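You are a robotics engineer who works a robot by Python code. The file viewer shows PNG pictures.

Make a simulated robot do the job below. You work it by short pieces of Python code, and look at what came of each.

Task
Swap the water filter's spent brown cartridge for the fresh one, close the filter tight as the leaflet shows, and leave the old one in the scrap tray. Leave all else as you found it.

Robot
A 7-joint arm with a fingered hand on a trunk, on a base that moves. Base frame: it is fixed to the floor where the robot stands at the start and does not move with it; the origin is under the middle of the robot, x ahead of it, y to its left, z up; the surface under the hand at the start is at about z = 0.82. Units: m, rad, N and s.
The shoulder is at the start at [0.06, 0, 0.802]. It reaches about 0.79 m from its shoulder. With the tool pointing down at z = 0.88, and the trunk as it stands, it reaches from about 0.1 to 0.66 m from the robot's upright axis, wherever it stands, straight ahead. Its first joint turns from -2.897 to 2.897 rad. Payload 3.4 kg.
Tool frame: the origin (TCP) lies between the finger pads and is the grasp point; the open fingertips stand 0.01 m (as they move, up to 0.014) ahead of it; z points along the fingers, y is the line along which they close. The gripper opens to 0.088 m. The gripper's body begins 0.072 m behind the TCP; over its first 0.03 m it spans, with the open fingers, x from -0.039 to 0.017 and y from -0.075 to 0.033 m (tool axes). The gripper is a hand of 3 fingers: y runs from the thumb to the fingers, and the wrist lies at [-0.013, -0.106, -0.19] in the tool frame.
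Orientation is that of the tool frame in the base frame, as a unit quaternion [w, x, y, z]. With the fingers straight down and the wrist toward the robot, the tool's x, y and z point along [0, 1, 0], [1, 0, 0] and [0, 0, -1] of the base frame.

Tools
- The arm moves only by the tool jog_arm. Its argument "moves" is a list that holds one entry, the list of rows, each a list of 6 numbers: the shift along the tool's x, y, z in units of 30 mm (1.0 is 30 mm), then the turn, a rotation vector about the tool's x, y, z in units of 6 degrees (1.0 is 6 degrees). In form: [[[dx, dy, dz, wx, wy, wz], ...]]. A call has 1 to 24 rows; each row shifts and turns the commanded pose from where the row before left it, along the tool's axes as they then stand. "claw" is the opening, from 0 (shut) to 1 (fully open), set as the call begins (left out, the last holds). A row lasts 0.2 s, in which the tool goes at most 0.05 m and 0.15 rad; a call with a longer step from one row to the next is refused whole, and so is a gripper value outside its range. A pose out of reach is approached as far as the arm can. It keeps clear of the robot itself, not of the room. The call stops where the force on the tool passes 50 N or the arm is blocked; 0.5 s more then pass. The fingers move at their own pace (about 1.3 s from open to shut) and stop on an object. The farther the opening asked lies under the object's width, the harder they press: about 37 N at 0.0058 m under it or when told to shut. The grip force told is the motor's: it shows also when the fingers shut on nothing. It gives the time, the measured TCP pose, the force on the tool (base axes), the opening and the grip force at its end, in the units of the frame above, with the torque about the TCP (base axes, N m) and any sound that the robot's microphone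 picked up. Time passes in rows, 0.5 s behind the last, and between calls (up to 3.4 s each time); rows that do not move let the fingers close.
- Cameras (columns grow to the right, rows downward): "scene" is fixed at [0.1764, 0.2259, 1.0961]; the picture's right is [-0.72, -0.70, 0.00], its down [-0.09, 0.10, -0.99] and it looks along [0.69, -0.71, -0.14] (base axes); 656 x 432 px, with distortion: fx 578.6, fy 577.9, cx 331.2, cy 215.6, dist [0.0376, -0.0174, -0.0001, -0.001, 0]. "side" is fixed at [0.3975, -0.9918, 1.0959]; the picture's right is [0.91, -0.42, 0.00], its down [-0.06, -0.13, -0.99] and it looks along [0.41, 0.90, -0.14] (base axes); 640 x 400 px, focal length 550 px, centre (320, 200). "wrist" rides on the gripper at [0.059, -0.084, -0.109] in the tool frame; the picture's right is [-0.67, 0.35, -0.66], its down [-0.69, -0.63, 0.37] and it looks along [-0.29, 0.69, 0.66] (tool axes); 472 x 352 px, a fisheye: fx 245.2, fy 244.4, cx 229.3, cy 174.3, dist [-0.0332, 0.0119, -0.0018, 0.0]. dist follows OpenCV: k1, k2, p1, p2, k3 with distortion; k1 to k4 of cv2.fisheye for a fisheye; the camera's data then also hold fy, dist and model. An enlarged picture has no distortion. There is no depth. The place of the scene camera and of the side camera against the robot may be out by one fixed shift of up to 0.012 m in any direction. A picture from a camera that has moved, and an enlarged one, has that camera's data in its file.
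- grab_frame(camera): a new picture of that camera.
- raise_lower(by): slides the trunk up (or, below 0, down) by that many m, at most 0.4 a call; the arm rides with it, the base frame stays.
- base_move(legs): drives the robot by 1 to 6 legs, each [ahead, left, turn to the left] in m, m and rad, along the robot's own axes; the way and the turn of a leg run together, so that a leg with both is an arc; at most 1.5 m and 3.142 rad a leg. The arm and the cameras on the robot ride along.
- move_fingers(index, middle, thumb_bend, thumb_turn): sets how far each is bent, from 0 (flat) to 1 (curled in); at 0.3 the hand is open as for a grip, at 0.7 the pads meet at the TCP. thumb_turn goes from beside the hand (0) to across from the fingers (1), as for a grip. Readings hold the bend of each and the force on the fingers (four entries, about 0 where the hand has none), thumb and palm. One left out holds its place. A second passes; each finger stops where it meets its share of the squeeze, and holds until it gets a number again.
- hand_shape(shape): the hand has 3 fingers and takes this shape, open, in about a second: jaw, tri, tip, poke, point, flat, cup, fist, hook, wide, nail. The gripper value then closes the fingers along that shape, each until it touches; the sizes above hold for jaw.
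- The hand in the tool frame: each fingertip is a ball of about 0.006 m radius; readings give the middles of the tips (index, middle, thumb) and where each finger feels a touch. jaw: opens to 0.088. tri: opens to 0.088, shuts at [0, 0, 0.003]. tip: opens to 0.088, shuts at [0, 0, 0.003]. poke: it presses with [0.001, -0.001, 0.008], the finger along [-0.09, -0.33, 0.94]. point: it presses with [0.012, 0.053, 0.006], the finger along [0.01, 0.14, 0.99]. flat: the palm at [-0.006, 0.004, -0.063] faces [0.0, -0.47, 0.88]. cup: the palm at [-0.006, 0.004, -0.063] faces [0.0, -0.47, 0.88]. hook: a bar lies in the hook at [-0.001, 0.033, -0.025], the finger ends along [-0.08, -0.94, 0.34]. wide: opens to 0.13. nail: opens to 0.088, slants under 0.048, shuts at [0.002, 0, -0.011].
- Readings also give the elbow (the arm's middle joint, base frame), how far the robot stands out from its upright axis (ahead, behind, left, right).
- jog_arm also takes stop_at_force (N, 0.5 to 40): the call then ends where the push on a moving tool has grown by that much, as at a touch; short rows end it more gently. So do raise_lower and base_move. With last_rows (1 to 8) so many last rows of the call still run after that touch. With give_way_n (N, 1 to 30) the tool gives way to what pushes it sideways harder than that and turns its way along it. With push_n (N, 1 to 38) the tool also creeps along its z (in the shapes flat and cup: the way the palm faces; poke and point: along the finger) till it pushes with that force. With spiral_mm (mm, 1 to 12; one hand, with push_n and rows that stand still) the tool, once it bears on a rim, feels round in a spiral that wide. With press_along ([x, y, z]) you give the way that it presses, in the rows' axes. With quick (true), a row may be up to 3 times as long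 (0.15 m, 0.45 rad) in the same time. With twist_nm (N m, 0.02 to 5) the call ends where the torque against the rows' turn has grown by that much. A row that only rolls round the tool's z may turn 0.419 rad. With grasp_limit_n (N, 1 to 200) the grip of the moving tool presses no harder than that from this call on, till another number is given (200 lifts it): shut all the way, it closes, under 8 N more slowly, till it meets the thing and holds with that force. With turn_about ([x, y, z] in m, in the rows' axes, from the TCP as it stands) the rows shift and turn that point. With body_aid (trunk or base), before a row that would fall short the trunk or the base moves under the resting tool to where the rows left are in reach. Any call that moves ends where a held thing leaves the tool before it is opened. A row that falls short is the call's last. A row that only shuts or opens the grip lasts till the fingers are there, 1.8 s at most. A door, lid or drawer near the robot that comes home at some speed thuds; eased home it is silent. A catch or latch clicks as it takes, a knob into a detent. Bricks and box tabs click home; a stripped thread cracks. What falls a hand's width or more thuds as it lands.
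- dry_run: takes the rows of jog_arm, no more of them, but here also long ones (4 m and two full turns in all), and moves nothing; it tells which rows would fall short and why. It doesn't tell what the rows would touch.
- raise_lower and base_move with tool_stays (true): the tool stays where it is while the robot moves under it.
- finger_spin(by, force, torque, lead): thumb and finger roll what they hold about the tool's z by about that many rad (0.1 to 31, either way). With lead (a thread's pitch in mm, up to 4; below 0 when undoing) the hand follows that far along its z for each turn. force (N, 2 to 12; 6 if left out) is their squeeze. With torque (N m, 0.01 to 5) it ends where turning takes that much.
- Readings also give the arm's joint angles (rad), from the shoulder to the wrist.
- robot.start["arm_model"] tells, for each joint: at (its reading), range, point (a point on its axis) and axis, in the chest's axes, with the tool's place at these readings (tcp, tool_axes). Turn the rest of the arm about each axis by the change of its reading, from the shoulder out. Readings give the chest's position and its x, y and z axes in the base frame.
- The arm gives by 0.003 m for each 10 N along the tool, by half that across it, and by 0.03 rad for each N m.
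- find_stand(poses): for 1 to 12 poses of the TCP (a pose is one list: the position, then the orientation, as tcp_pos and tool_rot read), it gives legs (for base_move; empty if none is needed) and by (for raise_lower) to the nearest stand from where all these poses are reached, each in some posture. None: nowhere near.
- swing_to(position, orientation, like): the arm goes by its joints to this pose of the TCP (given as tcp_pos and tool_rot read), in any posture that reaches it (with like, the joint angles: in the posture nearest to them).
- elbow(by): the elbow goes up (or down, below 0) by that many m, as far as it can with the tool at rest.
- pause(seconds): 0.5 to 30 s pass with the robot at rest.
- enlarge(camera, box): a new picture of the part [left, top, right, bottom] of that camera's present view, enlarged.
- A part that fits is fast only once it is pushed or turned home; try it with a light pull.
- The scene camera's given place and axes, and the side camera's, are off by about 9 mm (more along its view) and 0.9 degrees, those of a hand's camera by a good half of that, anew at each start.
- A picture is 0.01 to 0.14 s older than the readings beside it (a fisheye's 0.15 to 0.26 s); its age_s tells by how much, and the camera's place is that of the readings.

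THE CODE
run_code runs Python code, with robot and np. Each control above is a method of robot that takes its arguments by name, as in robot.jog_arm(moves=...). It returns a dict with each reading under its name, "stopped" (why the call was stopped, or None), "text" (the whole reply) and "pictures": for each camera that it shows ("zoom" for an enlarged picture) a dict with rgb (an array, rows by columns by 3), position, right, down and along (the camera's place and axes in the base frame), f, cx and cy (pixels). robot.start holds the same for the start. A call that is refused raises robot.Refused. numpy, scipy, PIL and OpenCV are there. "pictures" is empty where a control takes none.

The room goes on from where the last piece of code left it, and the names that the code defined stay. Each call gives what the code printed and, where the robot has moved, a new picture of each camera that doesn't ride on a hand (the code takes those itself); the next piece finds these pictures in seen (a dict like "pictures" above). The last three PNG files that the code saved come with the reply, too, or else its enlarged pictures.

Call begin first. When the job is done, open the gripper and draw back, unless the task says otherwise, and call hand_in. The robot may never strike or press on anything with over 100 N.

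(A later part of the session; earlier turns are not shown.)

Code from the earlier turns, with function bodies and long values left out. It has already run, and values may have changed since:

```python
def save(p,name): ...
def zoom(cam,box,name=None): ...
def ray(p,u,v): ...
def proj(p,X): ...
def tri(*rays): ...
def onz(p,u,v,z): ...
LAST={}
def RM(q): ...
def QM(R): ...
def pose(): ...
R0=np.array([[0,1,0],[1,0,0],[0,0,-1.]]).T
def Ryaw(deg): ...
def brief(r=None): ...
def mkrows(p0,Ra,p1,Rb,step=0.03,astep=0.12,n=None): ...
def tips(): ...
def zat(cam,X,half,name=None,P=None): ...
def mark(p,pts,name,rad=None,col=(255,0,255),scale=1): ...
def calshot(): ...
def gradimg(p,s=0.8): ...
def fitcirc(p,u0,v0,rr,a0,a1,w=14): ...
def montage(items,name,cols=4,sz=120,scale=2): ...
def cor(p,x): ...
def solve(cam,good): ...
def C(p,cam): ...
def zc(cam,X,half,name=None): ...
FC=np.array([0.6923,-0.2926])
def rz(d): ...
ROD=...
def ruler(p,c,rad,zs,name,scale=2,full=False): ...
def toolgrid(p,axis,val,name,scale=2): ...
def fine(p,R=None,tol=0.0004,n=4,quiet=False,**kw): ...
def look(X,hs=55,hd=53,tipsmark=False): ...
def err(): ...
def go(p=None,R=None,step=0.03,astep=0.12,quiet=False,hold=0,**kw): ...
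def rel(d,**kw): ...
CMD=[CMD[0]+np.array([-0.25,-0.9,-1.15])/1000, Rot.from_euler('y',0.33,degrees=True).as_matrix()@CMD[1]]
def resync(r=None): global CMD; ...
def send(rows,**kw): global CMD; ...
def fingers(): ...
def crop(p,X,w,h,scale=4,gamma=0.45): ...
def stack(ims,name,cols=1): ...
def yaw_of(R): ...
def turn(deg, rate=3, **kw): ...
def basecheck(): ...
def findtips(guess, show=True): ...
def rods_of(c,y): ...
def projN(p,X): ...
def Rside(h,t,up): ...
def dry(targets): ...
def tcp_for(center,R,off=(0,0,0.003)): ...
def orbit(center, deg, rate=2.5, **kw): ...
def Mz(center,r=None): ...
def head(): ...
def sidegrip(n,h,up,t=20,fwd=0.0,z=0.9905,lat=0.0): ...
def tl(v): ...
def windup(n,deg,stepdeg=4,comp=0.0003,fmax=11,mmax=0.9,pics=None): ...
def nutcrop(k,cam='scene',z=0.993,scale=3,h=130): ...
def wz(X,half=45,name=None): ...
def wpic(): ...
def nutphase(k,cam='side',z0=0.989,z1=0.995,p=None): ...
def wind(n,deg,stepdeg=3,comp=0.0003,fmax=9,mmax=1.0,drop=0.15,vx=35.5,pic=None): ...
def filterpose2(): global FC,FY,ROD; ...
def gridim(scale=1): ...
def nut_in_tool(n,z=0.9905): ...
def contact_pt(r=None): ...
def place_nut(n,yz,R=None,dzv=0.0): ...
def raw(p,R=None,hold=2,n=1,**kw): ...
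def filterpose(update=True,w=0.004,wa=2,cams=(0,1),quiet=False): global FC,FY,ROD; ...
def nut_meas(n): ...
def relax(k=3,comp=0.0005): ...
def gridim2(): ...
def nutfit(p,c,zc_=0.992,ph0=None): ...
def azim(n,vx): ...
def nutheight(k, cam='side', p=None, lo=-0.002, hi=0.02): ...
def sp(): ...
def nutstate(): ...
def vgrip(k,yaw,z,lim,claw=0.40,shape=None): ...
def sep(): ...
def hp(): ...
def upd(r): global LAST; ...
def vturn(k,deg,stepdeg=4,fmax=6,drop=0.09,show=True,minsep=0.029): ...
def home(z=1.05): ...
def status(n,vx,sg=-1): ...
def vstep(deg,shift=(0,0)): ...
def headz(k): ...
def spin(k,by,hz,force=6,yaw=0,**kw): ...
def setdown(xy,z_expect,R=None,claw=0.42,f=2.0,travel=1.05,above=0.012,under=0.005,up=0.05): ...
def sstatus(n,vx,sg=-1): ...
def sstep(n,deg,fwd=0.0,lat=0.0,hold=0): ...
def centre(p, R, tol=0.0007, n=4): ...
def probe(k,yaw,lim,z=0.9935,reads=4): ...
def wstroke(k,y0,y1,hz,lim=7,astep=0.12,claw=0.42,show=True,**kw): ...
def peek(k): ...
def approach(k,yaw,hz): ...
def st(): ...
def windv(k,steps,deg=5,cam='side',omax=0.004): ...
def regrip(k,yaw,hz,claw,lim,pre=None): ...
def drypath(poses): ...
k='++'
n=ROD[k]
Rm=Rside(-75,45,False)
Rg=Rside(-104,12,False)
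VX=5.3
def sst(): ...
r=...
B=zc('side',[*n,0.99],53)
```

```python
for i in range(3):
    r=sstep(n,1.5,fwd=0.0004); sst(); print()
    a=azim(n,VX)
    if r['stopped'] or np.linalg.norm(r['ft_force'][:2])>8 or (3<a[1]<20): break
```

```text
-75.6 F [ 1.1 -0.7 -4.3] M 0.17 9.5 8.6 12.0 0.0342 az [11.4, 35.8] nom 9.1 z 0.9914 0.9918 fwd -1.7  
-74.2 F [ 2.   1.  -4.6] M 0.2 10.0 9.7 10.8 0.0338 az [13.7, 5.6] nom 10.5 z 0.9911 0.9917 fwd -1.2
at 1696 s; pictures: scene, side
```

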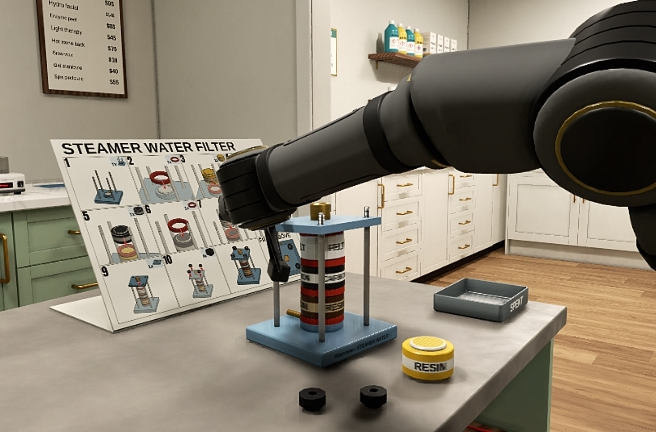

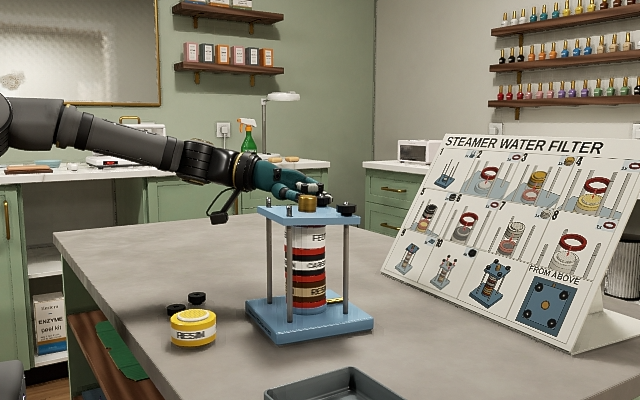

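```python
for i in range(4):
    r=sstep(n,0,fwd=0.0007,hold=2); sst(); print(tl(r['mean force']))
    if r['stopped'] or tl(r['mean force'])[2]>-3.0 or np.linalg.norm(r['ft_force'][:2])>9: break
```

```text
-74.0 F [ 1.4  0.  -4.6] M 0.19 10.2 9.7 11.4 0.0338 az [13.5, 6.0] nom 10.7 z 0.9911 0.9917 fwd -1.1  [ 0.8  1.  -4.9]
-74.0 F [ 1.4  2.1 -5.6] M 0.14 9.6 10.4 11.2 0.0352 az [10.7, 5.7] nom 10.7 z 0.99 0.991 fwd -0.8  [ 1.   0.9 -5.2]
-74.0 F [ 1.3  1.3 -5. ] M 0.1 10.3 10.7 10.6 0.0352 az [9.2, 7.1] nom 10.7 z 0.9901 0.9909 fwd -0.3  [ 0.9  0.7 -6.2]
-73.9 F [ 1.4  1.8 -5.4] M 0.06 10.2 10.5 8.5 0.0357 az [8.7, 10.1] nom 10.8 z 0.9906 0.9908 fwd 0.2  [ 0.6  1.  -6.1]
at 1699 s; pictures: scene, side
```

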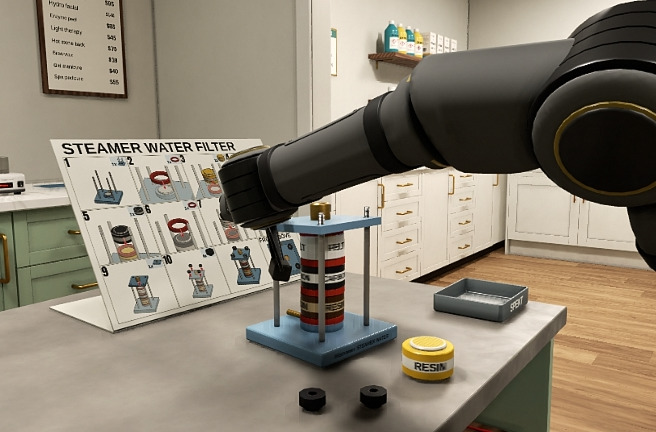

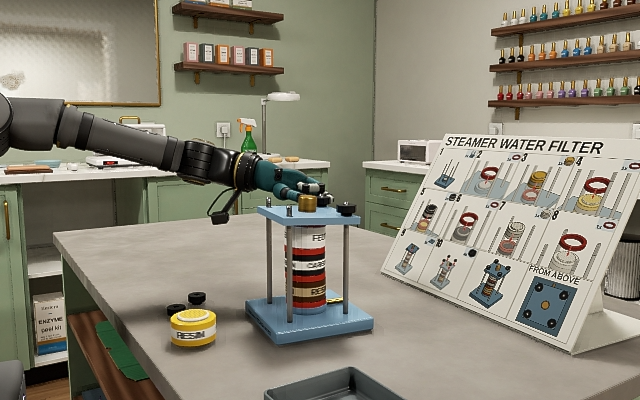

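```python
for i in range(4):
    r=sstep(n,0.8,fwd=-0.001,hold=2); sst(); print(tl(r['mean force']))
    if r['stopped'] or tl(r['mean force'])[2]>-1.0: break
```

```text
-72.8 F [ 0.8  3.1 -3.7] M 0.02 10.1 11.2 8.5 0.0337 az [10.3, 9.0] nom 11.9 z 0.9905 0.9909 fwd -0.2  [ 0.5  2.5 -4.4]
-72.2 F [-0.2  1.5 -3.2] M 0.04 10.5 10.0 8.8 0.0328 az [7.7, 9.0] nom 12.5 z 0.9901 0.9911 fwd 0.1  [-0.2  1.7 -3.8]
-71.4 F [ 0.2  1.1 -1.7] M 0.1 10.1 9.8 8.4 0.0328 az [10.6, 8.1] nom 13.3 z 0.9897 0.9908 fwd -0.4  [-0.6  1.1 -1.8]
-71.0 F [-0.7  1.7 -1.7] M 0.05 10.1 9.7 8.3 0.0328 az [11.4, 8.0] nom 13.7 z 0.9897 0.9908 fwd -0.5  [-1.1  1.1 -0.7]
at 1701 s; pictures: scene, side
```

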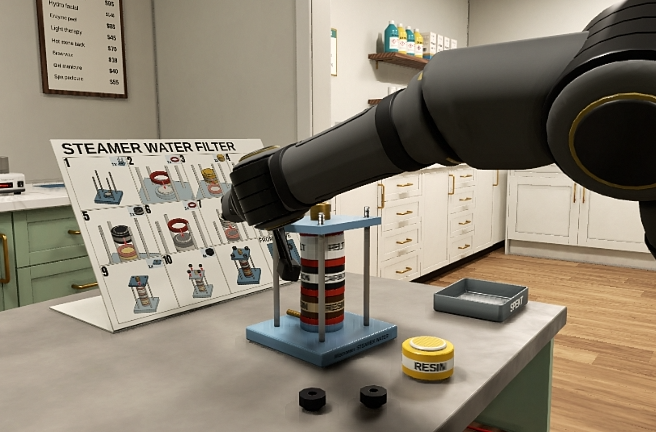

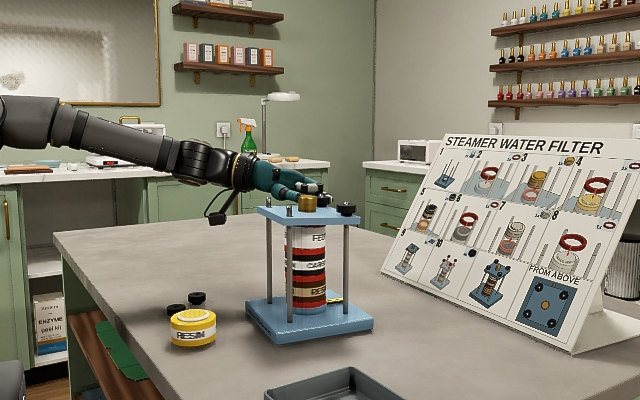

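```python
r=go(claw=0.0,hold=3,grasp_limit_n=200,quiet=True); sst(); print()
peak=0; ph0=float(nutphase(k,'side')[0])
for i in range(11):
    if r['stopped']: break
    Fz=tl(LAST['ft_force'])[2]
    r=sstep(n,2,fwd=0.0002*Fz if abs(Fz)>2.5 else 0); sst(); ph=float(nutphase(k,'side')[0]); print('ph',ph); m=-Mz(n); peak=max(peak,m)
    a=[(x-(ph-ph0))%36 for x in azim(n,VX)]
    if r['stopped'] or np.linalg.norm(r['ft_force'][:2])>8 or m<peak-0.2 or max(a)>30.5: break
B=zc('side',[*n,0.99],53); mark(B,tips(),'b.png',0.006); w=wz([*n,0.99],50,'w2.png')
```

```text
-70.8 F [-0.2 -0.4 -1.7] M 0.02 36.4 32.6 33.2 0.0329 az [15.0, 8.5] nom 13.9 z 0.9911 0.9907 fwd -0.9  
-68.8 F [-0.2 -2.1 -0.9] M 0.09 36.7 31.8 34.0 0.0329 az [14.8, 12.8] nom 15.9 z 0.9901 0.9897 fwd -0.3  ph 4.5
-67.3 F [-0.7 -1.2 -0.2] M 0.17 36.9 32.9 34.5 0.0329 az [16.3, 14.3] nom 17.4 z 0.9901 0.9897 fwd -0.3  ph 4.5
-65.1 F [-1.4 -3.3 -0.6] M 0.19 36.9 32.6 35.2 0.0329 az [18.4, 16.8] nom 19.6 z 0.9901 0.9897 fwd -0.3  ph 4.5
-63.2 F [-2.2 -2.2 -0.2] M 0.29 36.9 32.7 35.2 0.0327 az [19.4, 16.9] nom 21.5 z 0.991 0.9902 fwd -0.4  ph 4.5
-61.3 F [-2.7 -4.1 -1.8] M 0.31 36.2 33.0 36.1 0.0327 az [21.5, 18.7] nom 23.4 z 0.991 0.9902 fwd -0.4  ph 5.0
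-59.3 F [-1.5 -3.8 -1.7] M 0.32 37.5 33.1 36.7 0.033 az [21.4, 21.3] nom 25.4 z 0.99 0.991 fwd 0.0  ph 6.5
-57.0 F [ 0.4 -7.6 -1.2] M 0.36 36.6 32.0 38.9 0.033 az [23.7, 23.5] nom 27.7 z 0.9905 0.9915 fwd -0.0  ph 7.0
-55.5 F [ 0.  -7.3 -1.3] M 0.36 36.5 31.8 39.1 0.033 az [25.4, 24.9] nom 29.2 z 0.9905 0.9915 fwd -0.1  ph 8.5
-53.4 F [-0.4 -7.5 -2.7] M 0.38 36.9 31.7 39.4 0.033 az [27.2, 27.4] nom 31.3 z 0.9904 0.9914 fwd 0.0  ph 9.0
-51.5 F [-1.2 -8.3 -3.2] M 0.33 36.8 30.7 39.1 0.0334 az [29.2, 29.2] nom 33.2 z 0.9905 0.99 fwd 0.0  ph 10.5
at 1710 s; pictures: scene, side, b.png, w2.png
```

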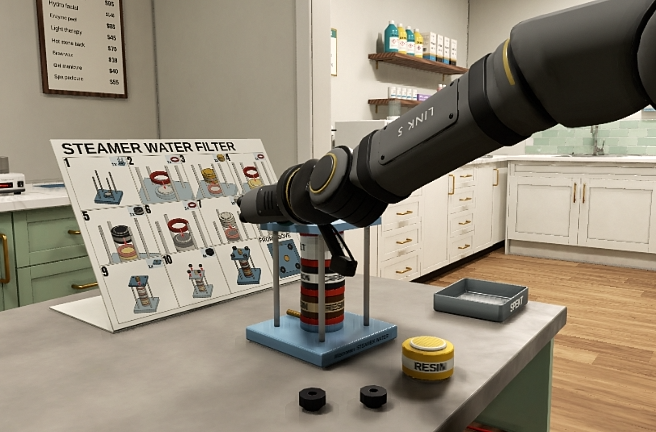

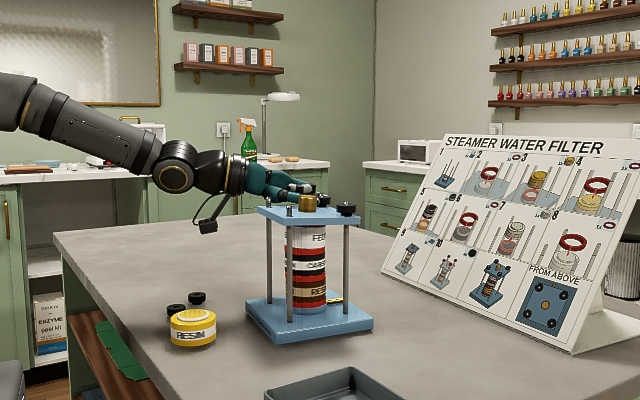

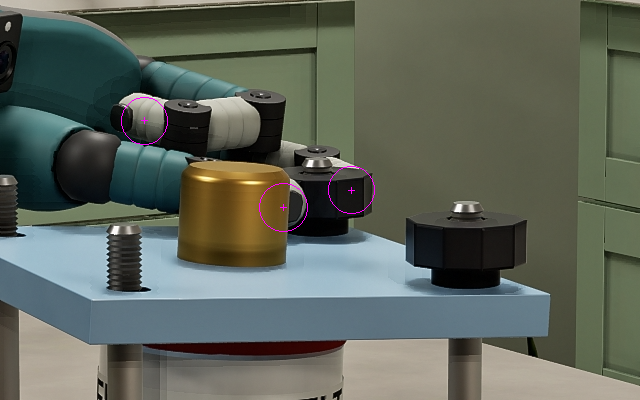

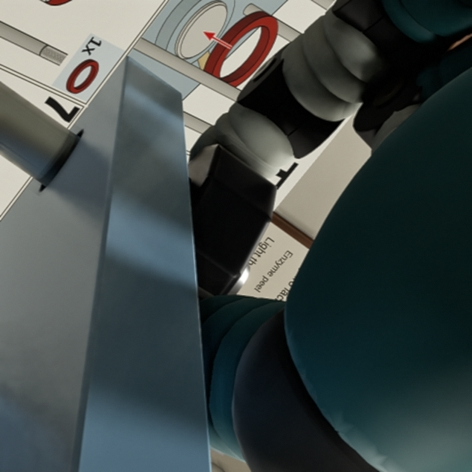

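```python
def sregrip(h,up,t,z=0.9905,claw=0.42):
    go(claw=claw,hold=2,quiet=True); resync()
    Rg=Rside(h,t,up); orbit(n,h-head(),rate=5); centre(tcp_for([*n,z],Rg),Rg,n=3)
def swind(k,steps,deg,cam='side',azmax=31,mmax=1.0,hlim=None):
    peak=0; global VX; r=LAST
    ph=float(nutphase(k,cam)[0]); tot=0; sg=np.sign(deg)
    for i in range(steps):
        F=tl(LAST['ft_force'])
        r=sstep(n,deg,fwd=0.0002*F[2] if abs(F[2])>2.5 else 0,lat=0.0002*F[1] if abs(F[1])>2.5 else 0)
        p2=float(nutphase(k,cam)[0]); d=(p2-ph+18)%36-18; ph=p2; tot+=d; VX+=d
        sst(); print('ph',ph,'tot',tot); m=-sg*Mz(n); peak=max(peak,m); a=azim(n,VX)
        if r['stopped'] or np.linalg.norm(r['ft_force'][:2])>9 or m>mmax or (sg>0 and azmax<max(a)<35.9 and m>0.2) or (sg<0 and min(a)<36-azmax and m>0.2): break
    return tot
for i in range(3): r=sstep(n,-3,lat=-0.0005); sst(); print()
VX=11.3
sregrip(-105,False,12)
r=go(claw=0.0,hold=4,grasp_limit_n=200,quiet=True); sst(); print()
if not r['stopped']: swind(k,16,3)
```

```text
-53.7 F [-1.  -4.8 -0.6] M 0.14 36.6 31.2 35.8 0.0334 az [26.5, 27.5] nom 31.0 z 0.9903 0.99 fwd 0.1  
-56.7 F [-1.3 -5.3  0.8] M 0.09 36.9 30.8 35.2 0.0323 az [25.3, 22.3] nom 28.0 z 0.99 0.9905 fwd -0.4  
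-59.5 F [-0.8 -2.8  2.1] M -0.06 36.9 31.1 33.8 0.0323 az [23.1, 18.7] nom 25.2 z 0.9901 0.9904 fwd -0.6  
-104.9 F [-0.3 -1.9 -2.9] M -0.03 37.0 32.1 33.4 0.0322 az [14.2, 2.9] nom 9.8 z 0.9917 0.9915 fwd -1.6  
-102.3 F [ 0.7 -1.3 -3.2] M 0.1 37.2 31.4 34.8 0.0319 az [15.1, 5.4] nom 11.9 z 0.9916 0.9907 fwd -1.3  ph 11.0 tot 0.5
-99.7 F [ 0.4 -2.4 -2.5] M 0.21 37.0 31.1 35.5 0.0319 az [16.9, 9.8] nom 15.0 z 0.9901 0.9892 fwd -1.0  ph 10.5 tot 0.0
-96.7 F [-0.3 -3.3 -2.4] M 0.27 36.9 30.6 36.5 0.0318 az [21.3, 7.4] nom 17.5 z 0.9904 0.9899 fwd -1.9  ph 11.0 tot 0.5
-93.3 F [ 1.1 -2.6 -2.5] M 0.29 37.1 31.2 35.9 0.0327 az [28.0, 2.8] nom 18.9 z 0.9919 0.9908 fwd -3.5  ph 13.0 tot 2.5
-90.4 F [ 0.4 -1.9 -4.1] M 0.28 37.1 31.1 35.3 0.0328 az [30.0, 35.1] nom 17.8 z 0.991 0.991 fwd -4.4  ph 17.0 tot 6.5
at 1726 s; pictures: scene, side, 2016_zoom.png, 2018_zoom.png, 2020_zoom.png
```

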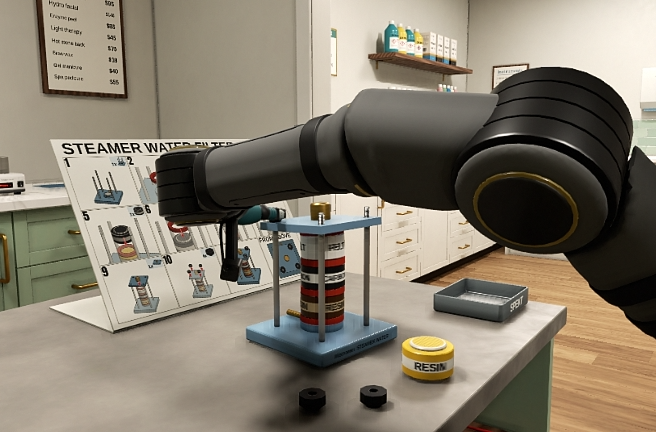

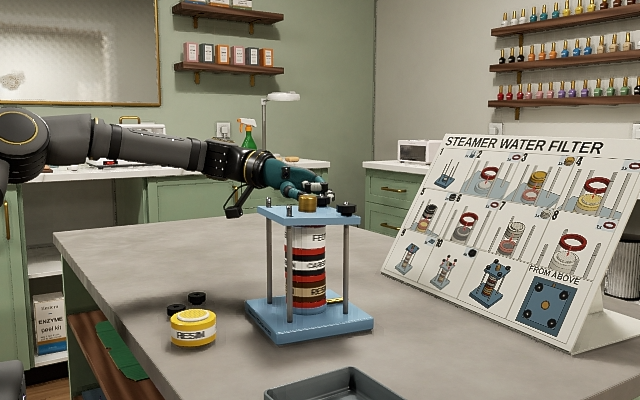

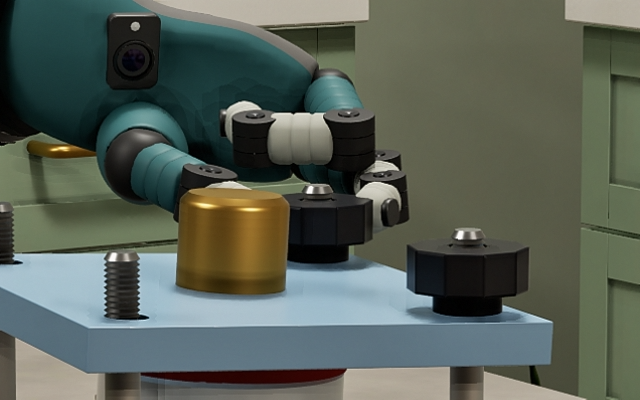

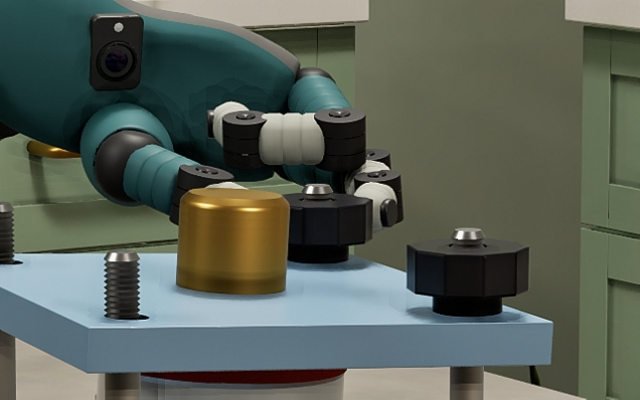

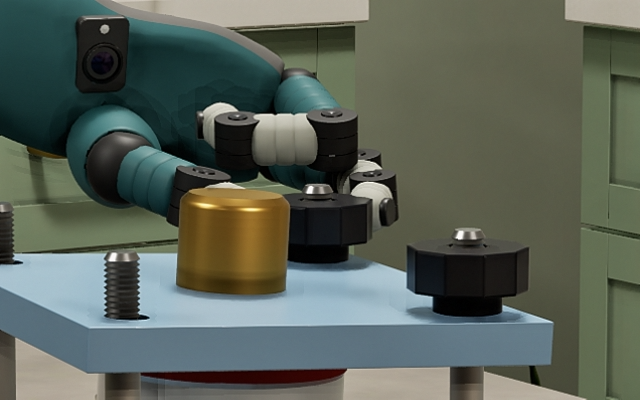

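```python
def swind(k,steps,deg,cam='side',mmax=1.0,fmax=9):
    peak=0; global VX; r=LAST
    ph=float(nutphase(k,cam)[0]); tot=0; sg=np.sign(deg)
    for i in range(steps):
        F=tl(LAST['ft_force']); T=tips(); fw=float((T[[0,2],:2].mean(0)-n)@pose()[1][:2,2])
        r=sstep(n,deg,fwd=float(np.clip(-0.25*fw,-0.0005,0.0005)) if abs(fw)>0.001 else 0,lat=0.0002*F[1] if abs(F[1])>2.5 else 0)
        p2=float(nutphase(k,cam)[0]); d=(p2-ph+18)%36-18; ph=p2; tot+=d; VX+=d
        sst(); print('ph',ph,'tot',tot); m=-sg*Mz(n); peak=max(peak,m); a=azim(n,VX)
        nom=(head()+(90 if pose()[1][2,0]<0 else -90)-VX)%36
        if r['stopped'] or np.linalg.norm(r['ft_force'][:2])>fmax or m>mmax or abs(fw)>0.0035 or (sg>0 and nom>32) or (sg<0 and nom<4): break
    return tot
sregrip(-96,False,12); VX=float(nutphase(k,'side')[0])+0.8; print(VX)
r=go(claw=0.0,hold=4,grasp_limit_n=28,quiet=True); sst(); print()
if not r['stopped']: swind(k,13,3)
```

```text
18.3
-95.7 F [ 0.2  1.1 -2.8] M 0.02 28.3 27.1 26.0 0.0318 az [18.8, 30.2] nom 12.0 z 0.9893 0.9897 fwd -3.4  
-93.0 F [ 0.1  1.6 -3.1] M 0.14 27.7 27.9 27.9 0.0321 az [22.1, 32.8] nom 15.2 z 0.9895 0.9883 fwd -3.5  ph 17.0 tot -0.5
-90.1 F [-0.1  1.5 -4.6] M 0.21 27.7 27.8 29.3 0.0321 az [22.4, 35.1] nom 16.6 z 0.991 0.9897 fwd -3.2  ph 18.5 tot 1.0
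-87.1 F [ 0.6 -0.5 -6.4] M 0.23 27.9 27.5 30.4 0.0321 az [21.6, 34.8] nom 16.1 z 0.991 0.9898 fwd -3.1  ph 22.0 tot 4.5
-84.2 F [-0.5  0.5 -7.2] M 0.16 28.5 27.7 29.4 0.0321 az [18.1, 2.0] nom 15.5 z 0.9902 0.9889 fwd -2.2  ph 25.5 tot 8.0
-80.8 F [ 1.  -0.9 -7.2] M 0.14 28.3 27.4 29.3 0.0321 az [16.1, 36.0] nom 13.4 z 0.9901 0.989 fwd -2.2  ph 31.0 tot 13.5
-78.0 F [ 0.3 -0.9 -7.9] M 0.04 27.7 27.7 29.4 0.0319 az [17.6, 33.6] nom 12.7 z 0.9907 0.9915 fwd -2.8  ph 34.5 tot 17.0
-75.0 F [ 1.3 -1.5 -8.9] M 0.03 28.1 27.6 30.1 0.031 az [20.9, 34.0] nom 13.2 z 0.9908 0.9917 fwd -3.1  ph 1.0 tot 19.5
at 1741 s; pictures: scene, side, 2045_zoom.png, 2047_zoom.png, 2049_zoom.png
```

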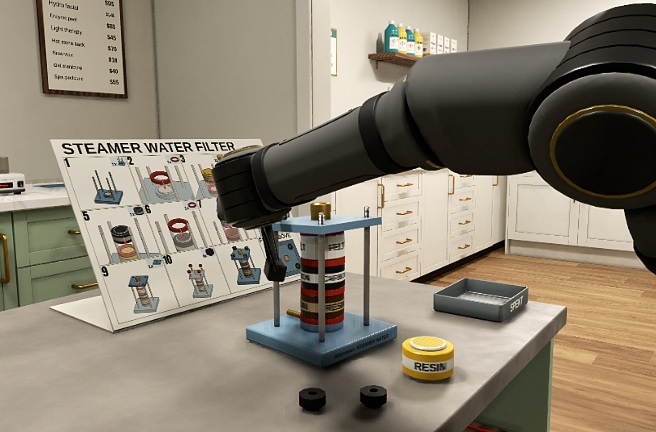

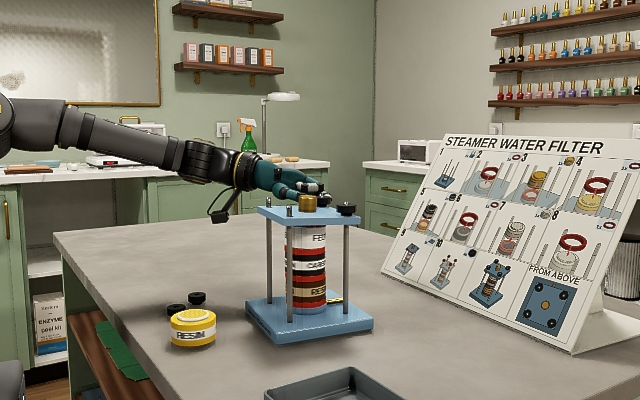

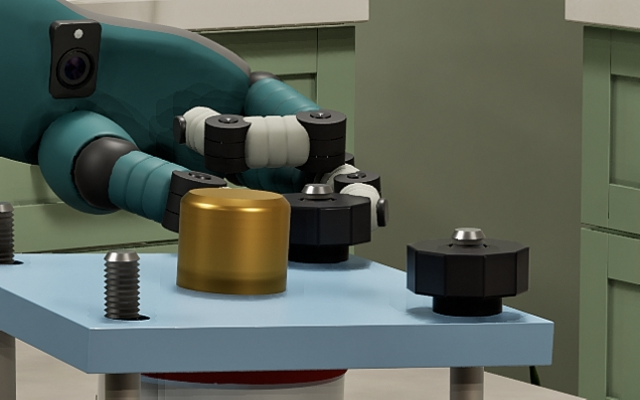

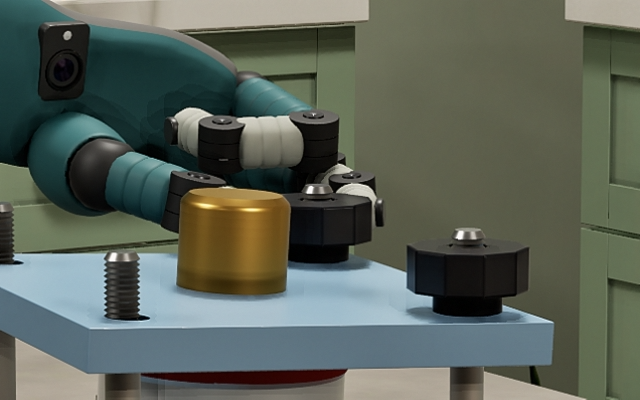

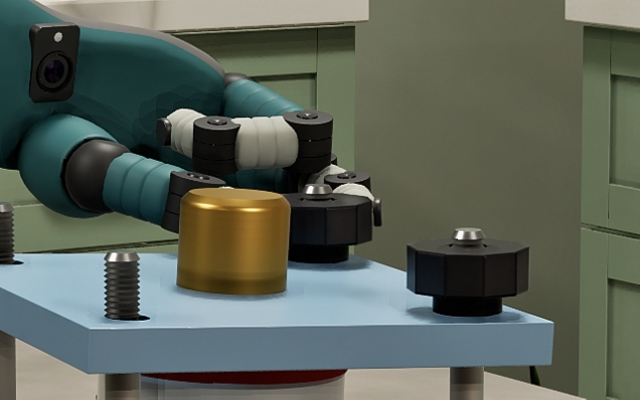

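```python
go(claw=0.42,hold=2,quiet=True); resync(); go(CMD[0]+[0,0,0.04],step=0.01,quiet=True)
Rm=Rside(-60,50,False); go(tcp_for([n[0]-0.04,n[1],1.05],Rm),Rm,astep=0.1,quiet=True)
go([0.66,-0.28,1.06],R0,astep=0.1,quiet=True); upd(robot.elbow(by=0.15)); resync()
filterpose(); nutstate()
k='+-'; n=ROD[k]
Rm=Rside(70,50,True); Rg=Rside(70,14,True)
print(drypath([(np.array([0.66,-0.32,1.06]),Ryaw(30)),(tcp_for([n[0]-0.03,n[1],1.05],Rm),Rm),(tcp_for([*n,1.025],Rg),Rg),(tcp_for([*n,0.99],Rg),Rg),(tcp_for([*n,0.99],Rside(100,14,True)),Rside(100,14,True))]))
```

```text
!! ['out of reach, approached as far as the arm can: row 1']
filter [ 0.6993 -0.2906] -0.46 score 85.15 shift mm [ 0.01 -0.03]
-- phase rel 12.0 35.0 [(1.021, 1.0221), (1.0106, 1.0127)]
-+ phase rel 11.0 6.5 [(1.0253, 1.0264), (1.0115, 1.0147)]
+- phase rel 5.0  [(0.9858, 0.9958), (0.9861, 0.9962)]
++ phase rel 1.5 2.5 [(0.975, 0.9771), (0.9863, 0.9963)]
every row is in reach
fingertips at the last pose, as now bent (base frame): [[0.765, -0.326, 0.989], [0.745, -0.375, 0.991], [0.716, -0.336, 0.989]]
at 1749 s; pictures: scene, side, 2066_zoom.png, 2067_zoom.png, 2068_zoom.png
```

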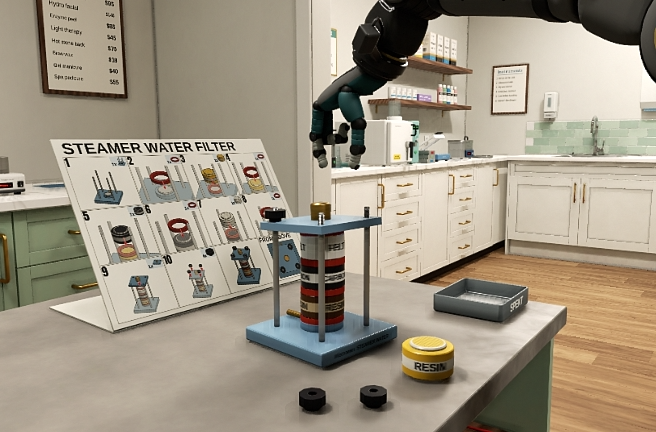

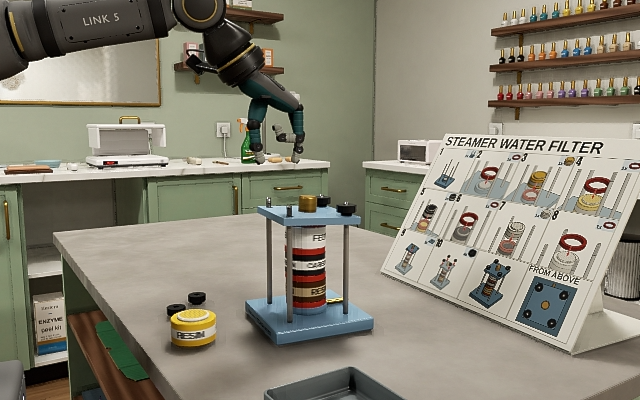

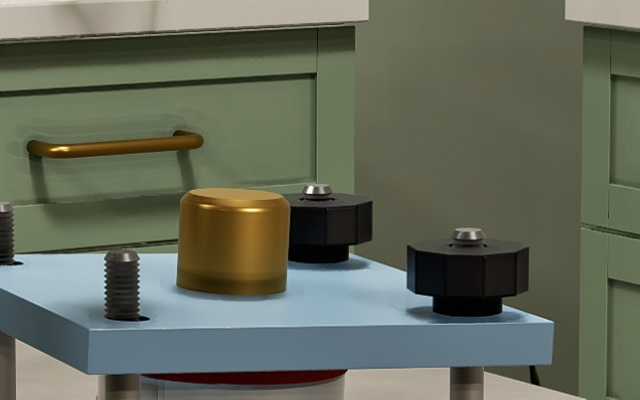

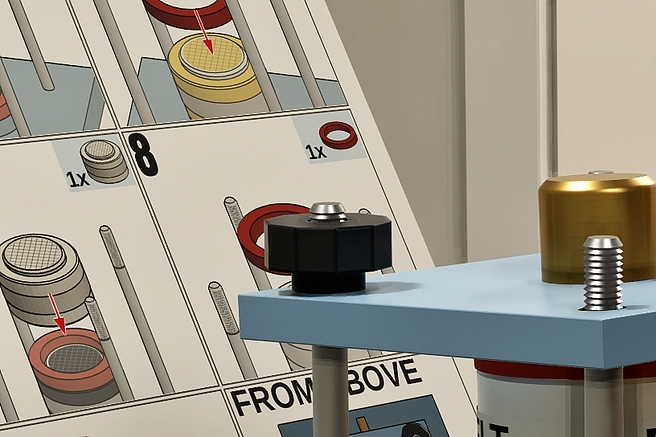

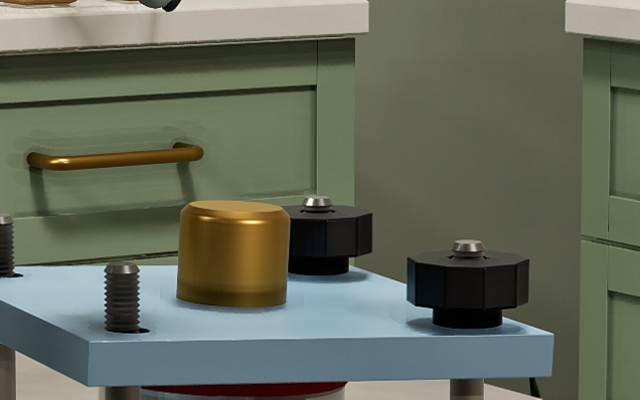

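```python
go([0.66,-0.32,1.06],Ryaw(30),astep=0.1,quiet=True)
go(tcp_for([n[0]-0.03,n[1],1.05],Rm),Rm,astep=0.1,quiet=True)
go(tcp_for([*n,1.025],Rg),Rg,astep=0.1,quiet=True); resync()
centre(tcp_for([*n,1.015],Rg),Rg,n=2)
r=go(tcp_for([*n,0.9905],Rg),Rg,step=0.005,stop_at_force=4)
if not r['stopped']: print(centre(tcp_for([*n,0.9905],Rg),Rg))
print(LAST['joint angles'],LAST['elbow'])
A,B=look([*n,0.99],55,53,True); w=wz([*n,0.99],50,'w.png')
```

```text
t 1760.9 p [ 0.7406 -0.3363  0.9894] rot [ 75.2 -13.  -17.2] F [0.5, 0.7, -0.1] M [-0.01, -0.02, -0.01] gap 0.0356 gf 0.1 stop None
    err [ 0.2  -0.18 -0.56  0.02  0.1   0.  ]
[ 0.0004  0.0007 -0.0005]
[0.021, 0.524, -0.663, 1.566, 1.829, 1.264, -0.506] [0.351, -0.2785, 1.115]
at 1766 s; pictures: scene, side, a.png, b.png, w.png
```

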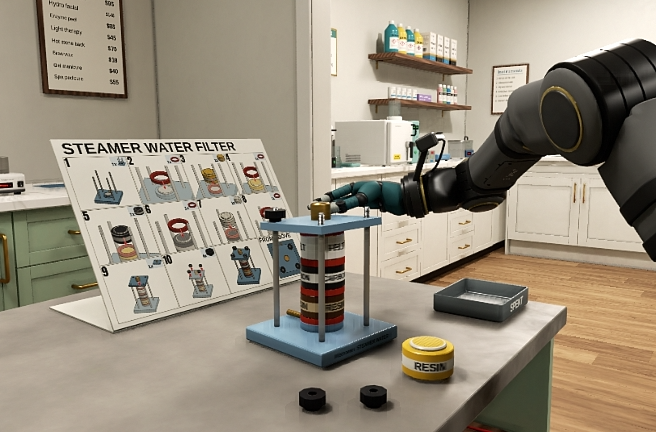

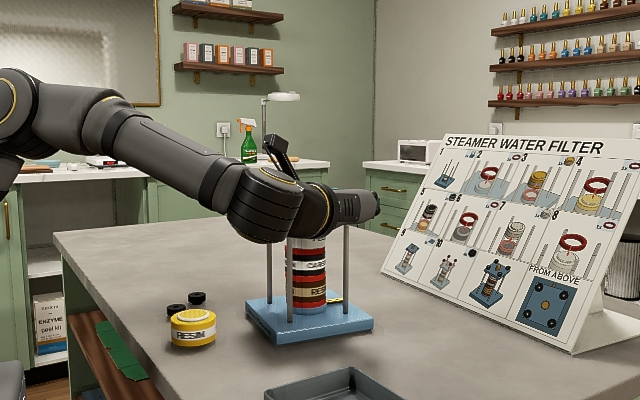

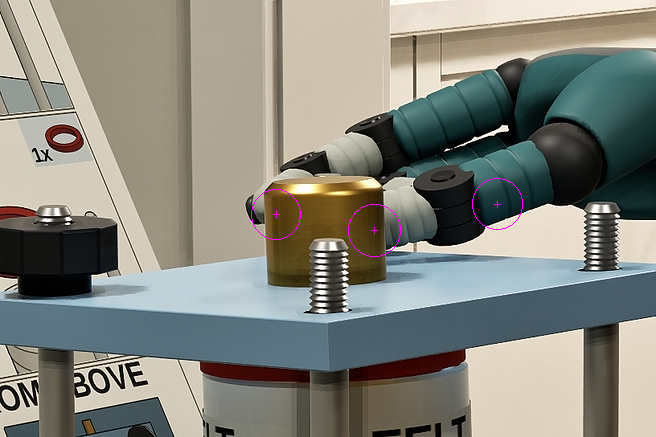

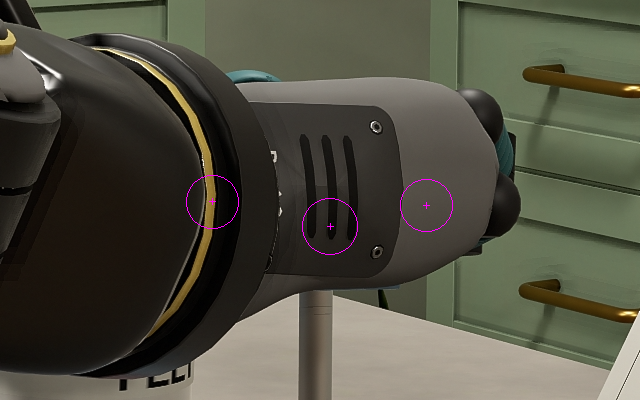

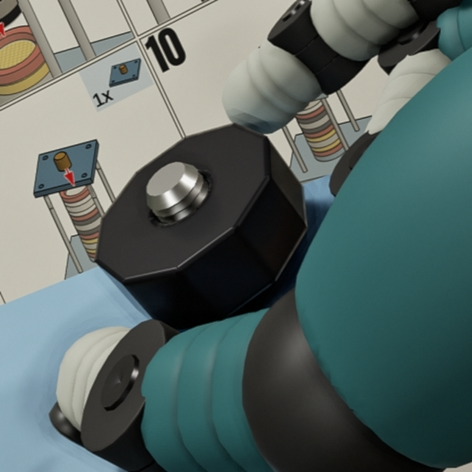

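```python
VX=4.5
r=sstep(n,0,fwd=0.0012); raw(CMD[0]+[0,0,-0.001],hold=1)
r=go(claw=0.0,hold=4,grasp_limit_n=200,quiet=True); sst(); print()
w0=wz([*n,0.993],40)
peak=0
for i in range(9):
    if r['stopped']: break
    F=tl(LAST['ft_force']); T=tips(); fw=float((T[[0,2],:2].mean(0)-n)@pose()[1][:2,2])
    r=sstep(n,2,fwd=float(np.clip(-0.25*fw,-0.0005,0.0005)) if abs(fw)>0.001 else 0,lat=0.0002*F[1] if abs(F[1])>2.5 else 0); sst(); print(); m=-Mz(n); peak=max(peak,m)
    if np.linalg.norm(r['ft_force'][:2])>8.5 or m<peak-0.2 or abs(fw)>0.0035: break
w1=wz([*n,0.993],40); save(w0,'a.png'); save(w1,'b.png')
```

```text
70.2 F [ 0.4 -1.6  5.4] M 0.16 37.0 32.6 34.1 0.0293 az [30.6, 31.4] nom 11.7 z 0.9887 0.9887 fwd 4.5  
72.0 F [1.4 0.4 6.8] M 0.23 36.9 32.5 34.7 0.0307 az [31.6, 35.9] nom 13.5 z 0.9885 0.9905 fwd 4.2
at 1770 s; pictures: scene, side, a.png, b.png
```

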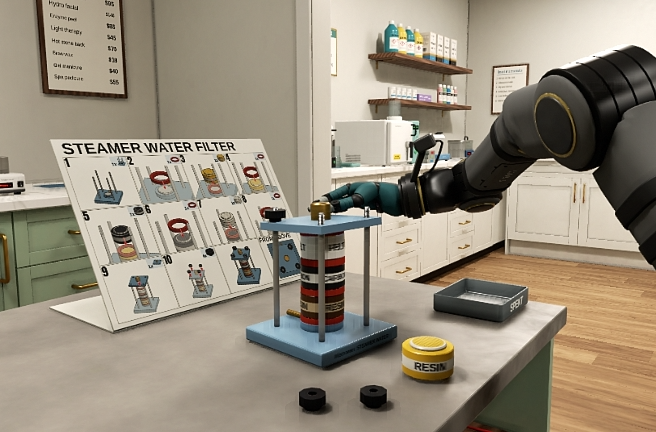

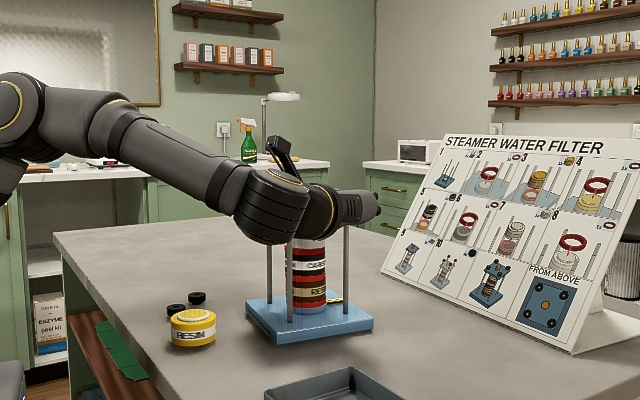

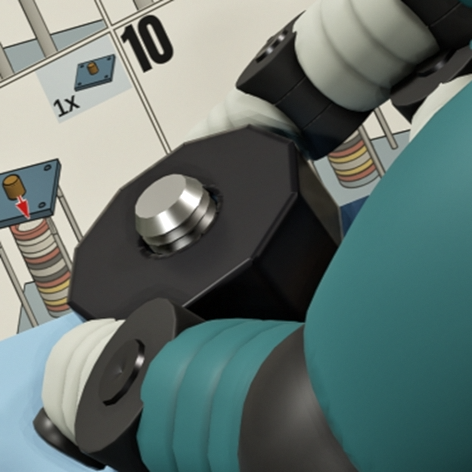

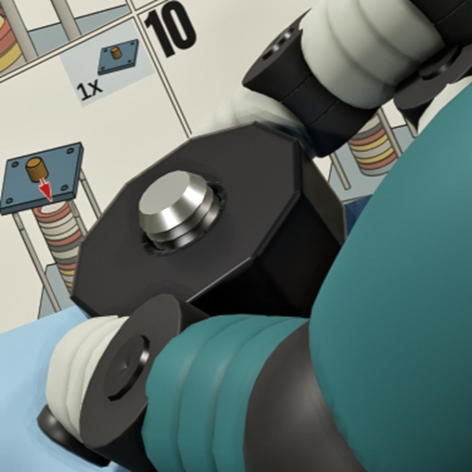

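```python
sregrip(73,True,14,z=0.9895); r=sstep(n,0,fwd=-0.0007,hold=1)
r=go(claw=0.0,hold=3,grasp_limit_n=10,quiet=True); sst(); print()
r=go(claw=0.0,hold=2,grasp_limit_n=20,quiet=True); sst(); print()
r=go(claw=0.0,hold=2,grasp_limit_n=200,quiet=True); sst(); print()
w0=wz([*n,0.993],40)
def swind2(steps,deg,fmax=8.5,mmax=1.0,drop=0.2):
    peak=0; r=LAST; sg=np.sign(deg)
    for i in range(steps):
        if r['stopped']: break
        F=tl(LAST['ft_force']); T=tips(); fw=float((T[[0,2],:2].mean(0)-n)@pose()[1][:2,2])
        if abs(fw)>0.0038: print('off centre'); break
        r=sstep(n,deg,fwd=float(np.clip(-0.25*fw,-0.0005,0.0005)) if abs(fw)>0.001 else 0,lat=0.0002*F[1] if abs(F[1])>2.5 else 0); sst(); print(); m=-sg*Mz(n); peak=max(peak,m)
        if np.linalg.norm(r['ft_force'][:2])>fmax or m<peak-drop or m>mmax: break
    return peak
swind2(8,2)
w1=wz([*n,0.993],40); save(w0,'a.png'); save(w1,'b.png')
```

```text
72.9 F [-0.1  1.6  0.1] M -0.05 9.8 9.6 8.0 0.0348 az [13.1, 19.3] nom 14.4 z 0.9901 0.9898 fwd -0.9  
72.9 F [0.3 1.7 0.5] M -0.1 20.2 20.2 19.2 0.0323 az [14.9, 18.6] nom 14.4 z 0.9901 0.9901 fwd -0.5  
73.1 F [ 0.8 -2.1  0.4] M -0.03 37.0 33.1 35.1 0.0327 az [16.1, 17.6] nom 14.6 z 0.9908 0.9905 fwd -0.3  
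74.8 F [-0.5 -3.4  1.4] M -0.01 37.1 31.7 34.7 0.0327 az [17.4, 19.6] nom 16.3 z 0.9909 0.9906 fwd -0.4  
76.7 F [ 0.3 -1.5  0.6] M 0.1 36.8 32.5 33.4 0.0327 az [19.8, 21.2] nom 18.2 z 0.9908 0.9905 fwd -0.3  
78.5 F [ 0.1 -0.1  1. ] M 0.13 36.8 33.1 33.4 0.0309 az [18.9, 22.9] nom 20.0 z 0.9901 0.9903 fwd -0.6  
80.6 F [ 0.2 -0.9  0.4] M 0.18 36.9 33.2 34.3 0.0309 az [24.8, 22.0] nom 22.1 z 0.9906 0.9909 fwd 0.4  
82.3 F [1.2 0.  1.9] M 0.25 36.8 34.0 34.7 0.0311 az [26.6, 23.4] nom 23.8 z 0.9904 0.9915 fwd 0.4  
84.2 F [0.2 2.2 1.1] M 0.31 37.3 34.6 33.7 0.0311 az [28.6, 25.4] nom 25.7 z 0.9903 0.9914 fwd 0.4  
86.4 F [-0.1  0.4  1.5] M 0.29 37.8 34.3 35.1 0.0311 az [30.8, 27.4] nom 27.9 z 0.9902 0.9913 fwd 0.4  
88.1 F [1.2 0.7 1.7] M 0.32 37.3 35.1 34.5 0.0311 az [32.2, 29.5] nom 29.6 z 0.9901 0.991 fwd 0.4
at 1786 s; pictures: scene, side, a.png, b.png
```

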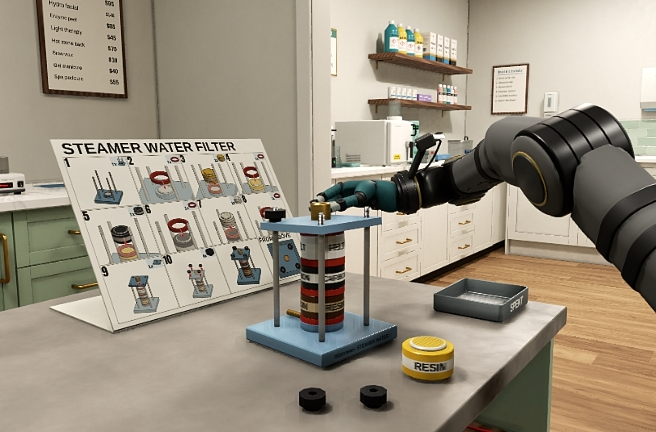

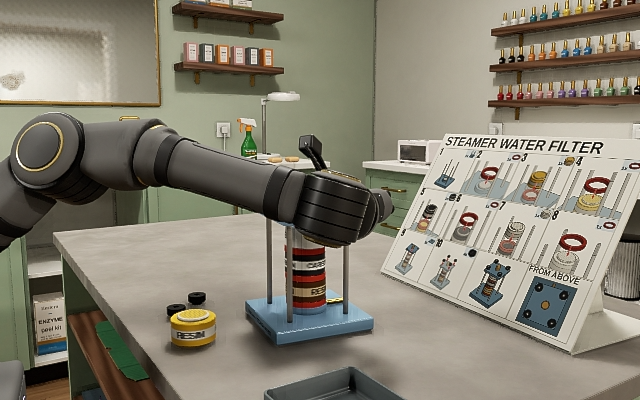

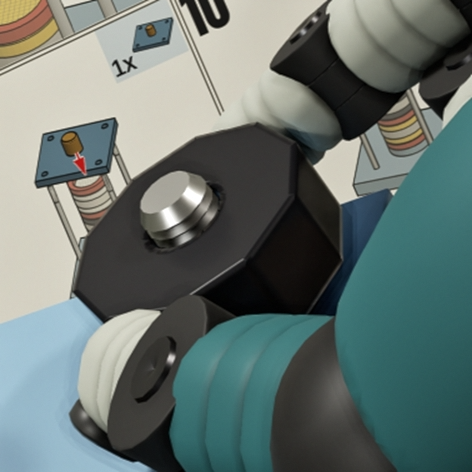

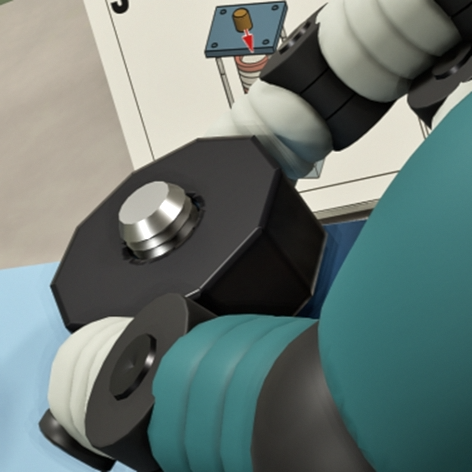

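```python
swind2(7,2,drop=0.25)
w1=wz([*n,0.993],40); save(w1,'b.png'); print(LAST['joint angles'],LAST['elbow'])
```

```text
90.5 F [1.7 1.5 2.2] M 0.35 36.9 34.9 34.0 0.0311 az [34.5, 31.8] nom 32.0 z 0.99 0.9911 fwd 0.3  
92.2 F [ 1.2 -0.7  1.1] M 0.34 36.9 34.1 35.1 0.0317 az [0.5, 32.4] nom 33.7 z 0.9904 0.9913 fwd 0.6  
94.2 F [1.9 0.6 2.4] M 0.3 36.9 34.3 34.3 0.0315 az [2.6, 1.0] nom 35.7 z 0.9907 0.9923 fwd 0.2  
96.3 F [ 0.8 -1.5  2.5] M 0.27 36.9 33.3 34.9 0.0315 az [4.3, 3.6] nom 1.8 z 0.9906 0.9921 fwd 0.1  
98.5 F [1.2 0.2 2.7] M 0.21 37.1 34.1 34.1 0.0315 az [6.2, 6.0] nom 4.0 z 0.9907 0.9923 fwd 0.0  
100.6 F [1.6 1.8 2.2] M 0.24 37.4 34.1 33.8 0.0315 az [8.3, 7.9] nom 6.1 z 0.9906 0.9924 fwd 0.0  
102.8 F [ 1.8 -1.   3.7] M 0.14 36.9 33.1 34.1 0.0315 az [9.8, 10.8] nom 8.3 z 0.9897 0.9913 fwd -0.2  
[0.457, 1.192, -0.463, 0.333, 1.813, 1.752, -0.106] [0.4192, -0.3785, 0.9725]
at 1792 s; pictures: scene, side, b.png
```

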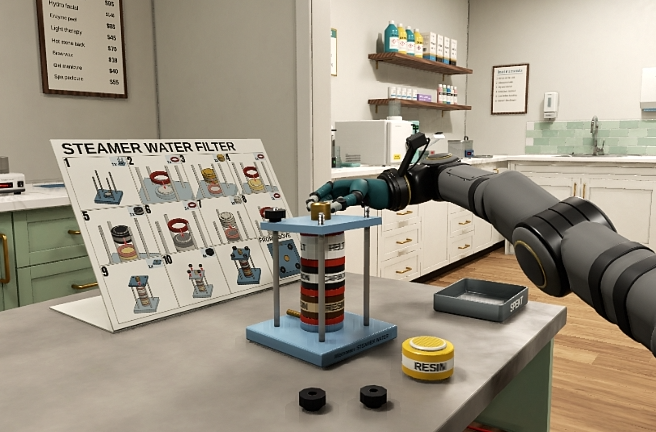

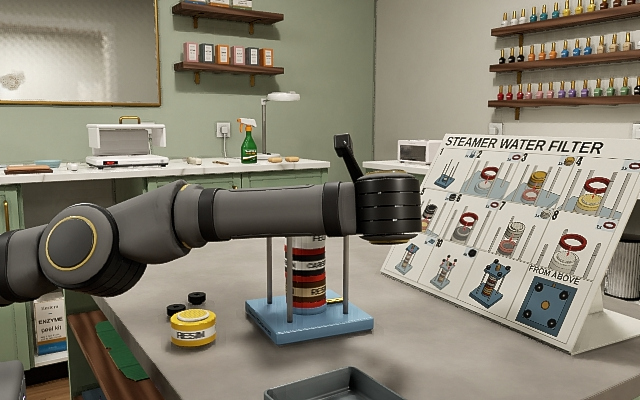

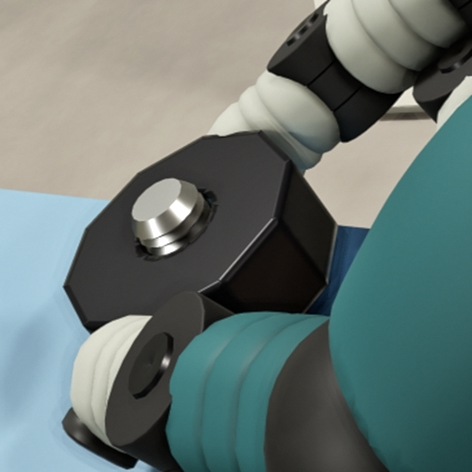

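```python
VX=26.0
sregrip(62,True,14,z=0.9895); r=sstep(n,0,fwd=-0.0005,hold=1); print(LAST['ft_force'])
r=go(claw=0.0,hold=3,grasp_limit_n=10,quiet=True); sst(); print()
r=go(claw=0.0,hold=2,grasp_limit_n=18,quiet=True); sst(); print()
swind2(10,3,drop=0.3)
w1=wz([*n,0.993],40); save(w1,'b.png')
```

```text
[-0.2, 0.9, -0.1]
62.3 F [0.1 0.6 1.4] M -0.06 10.4 9.5 8.7 0.0338 az [22.7, 15.3] nom 18.3 z 0.9882 0.9884 fwd 1.1  
62.2 F [-0.1 -0.   2.7] M 0.03 17.7 15.2 15.5 0.0338 az [25.4, 16.4] nom 18.2 z 0.9898 0.9895 fwd 1.3  
64.8 F [0.4 0.2 1.2] M -0.01 18.1 15.7 15.4 0.0338 az [25.0, 21.9] nom 20.8 z 0.9898 0.9896 fwd 0.4  
67.8 F [ 0.4 -1.2  1.5] M 0.08 18.3 16.4 16.5 0.0338 az [25.5, 27.2] nom 23.8 z 0.9894 0.9892 fwd -0.3  
70.8 F [ 0.5 -0.1  1.8] M 0.12 18.2 16.2 16.5 0.0338 az [28.4, 30.2] nom 26.8 z 0.9894 0.9893 fwd -0.3  
73.8 F [ 0.5 -0.2  0.3] M 0.11 17.4 16.3 16.5 0.0322 az [32.5, 32.3] nom 29.8 z 0.9906 0.9918 fwd 0.1  
77.0 F [ 0.4 -1.   1.7] M 0.06 18.5 15.6 17.1 0.0322 az [35.1, 0.1] nom 33.0 z 0.9908 0.992 fwd -0.1  
79.8 F [ 0.1 -0.6  0.1] M 0.07 17.8 16.2 16.7 0.0322 az [2.0, 2.8] nom 35.8 z 0.9907 0.9919 fwd -0.1  
83.0 F [ 1.3 -2.   2.1] M 0.01 18.0 15.3 17.7 0.0344 az [4.3, 6.5] nom 3.0 z 0.9897 0.9907 fwd -0.4  
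85.8 F [ 0.2 -0.2  1.9] M 0.05 17.5 15.8 16.9 0.0332 az [7.0, 7.1] nom 5.8 z 0.9898 0.9897 fwd -0.0  
88.8 F [ 1.8 -3.2  2.5] M 0.03 17.9 15.2 17.7 0.0335 az [9.7, 10.2] nom 8.8 z 0.9898 0.9909 fwd -0.1  
92.2 F [ 0.4 -0.3  1.8] M 0.05 18.0 16.3 16.9 0.033 az [13.3, 16.1] nom 12.2 z 0.9899 0.9903 fwd -0.5
at 1811 s; pictures: scene, side, b.png
```

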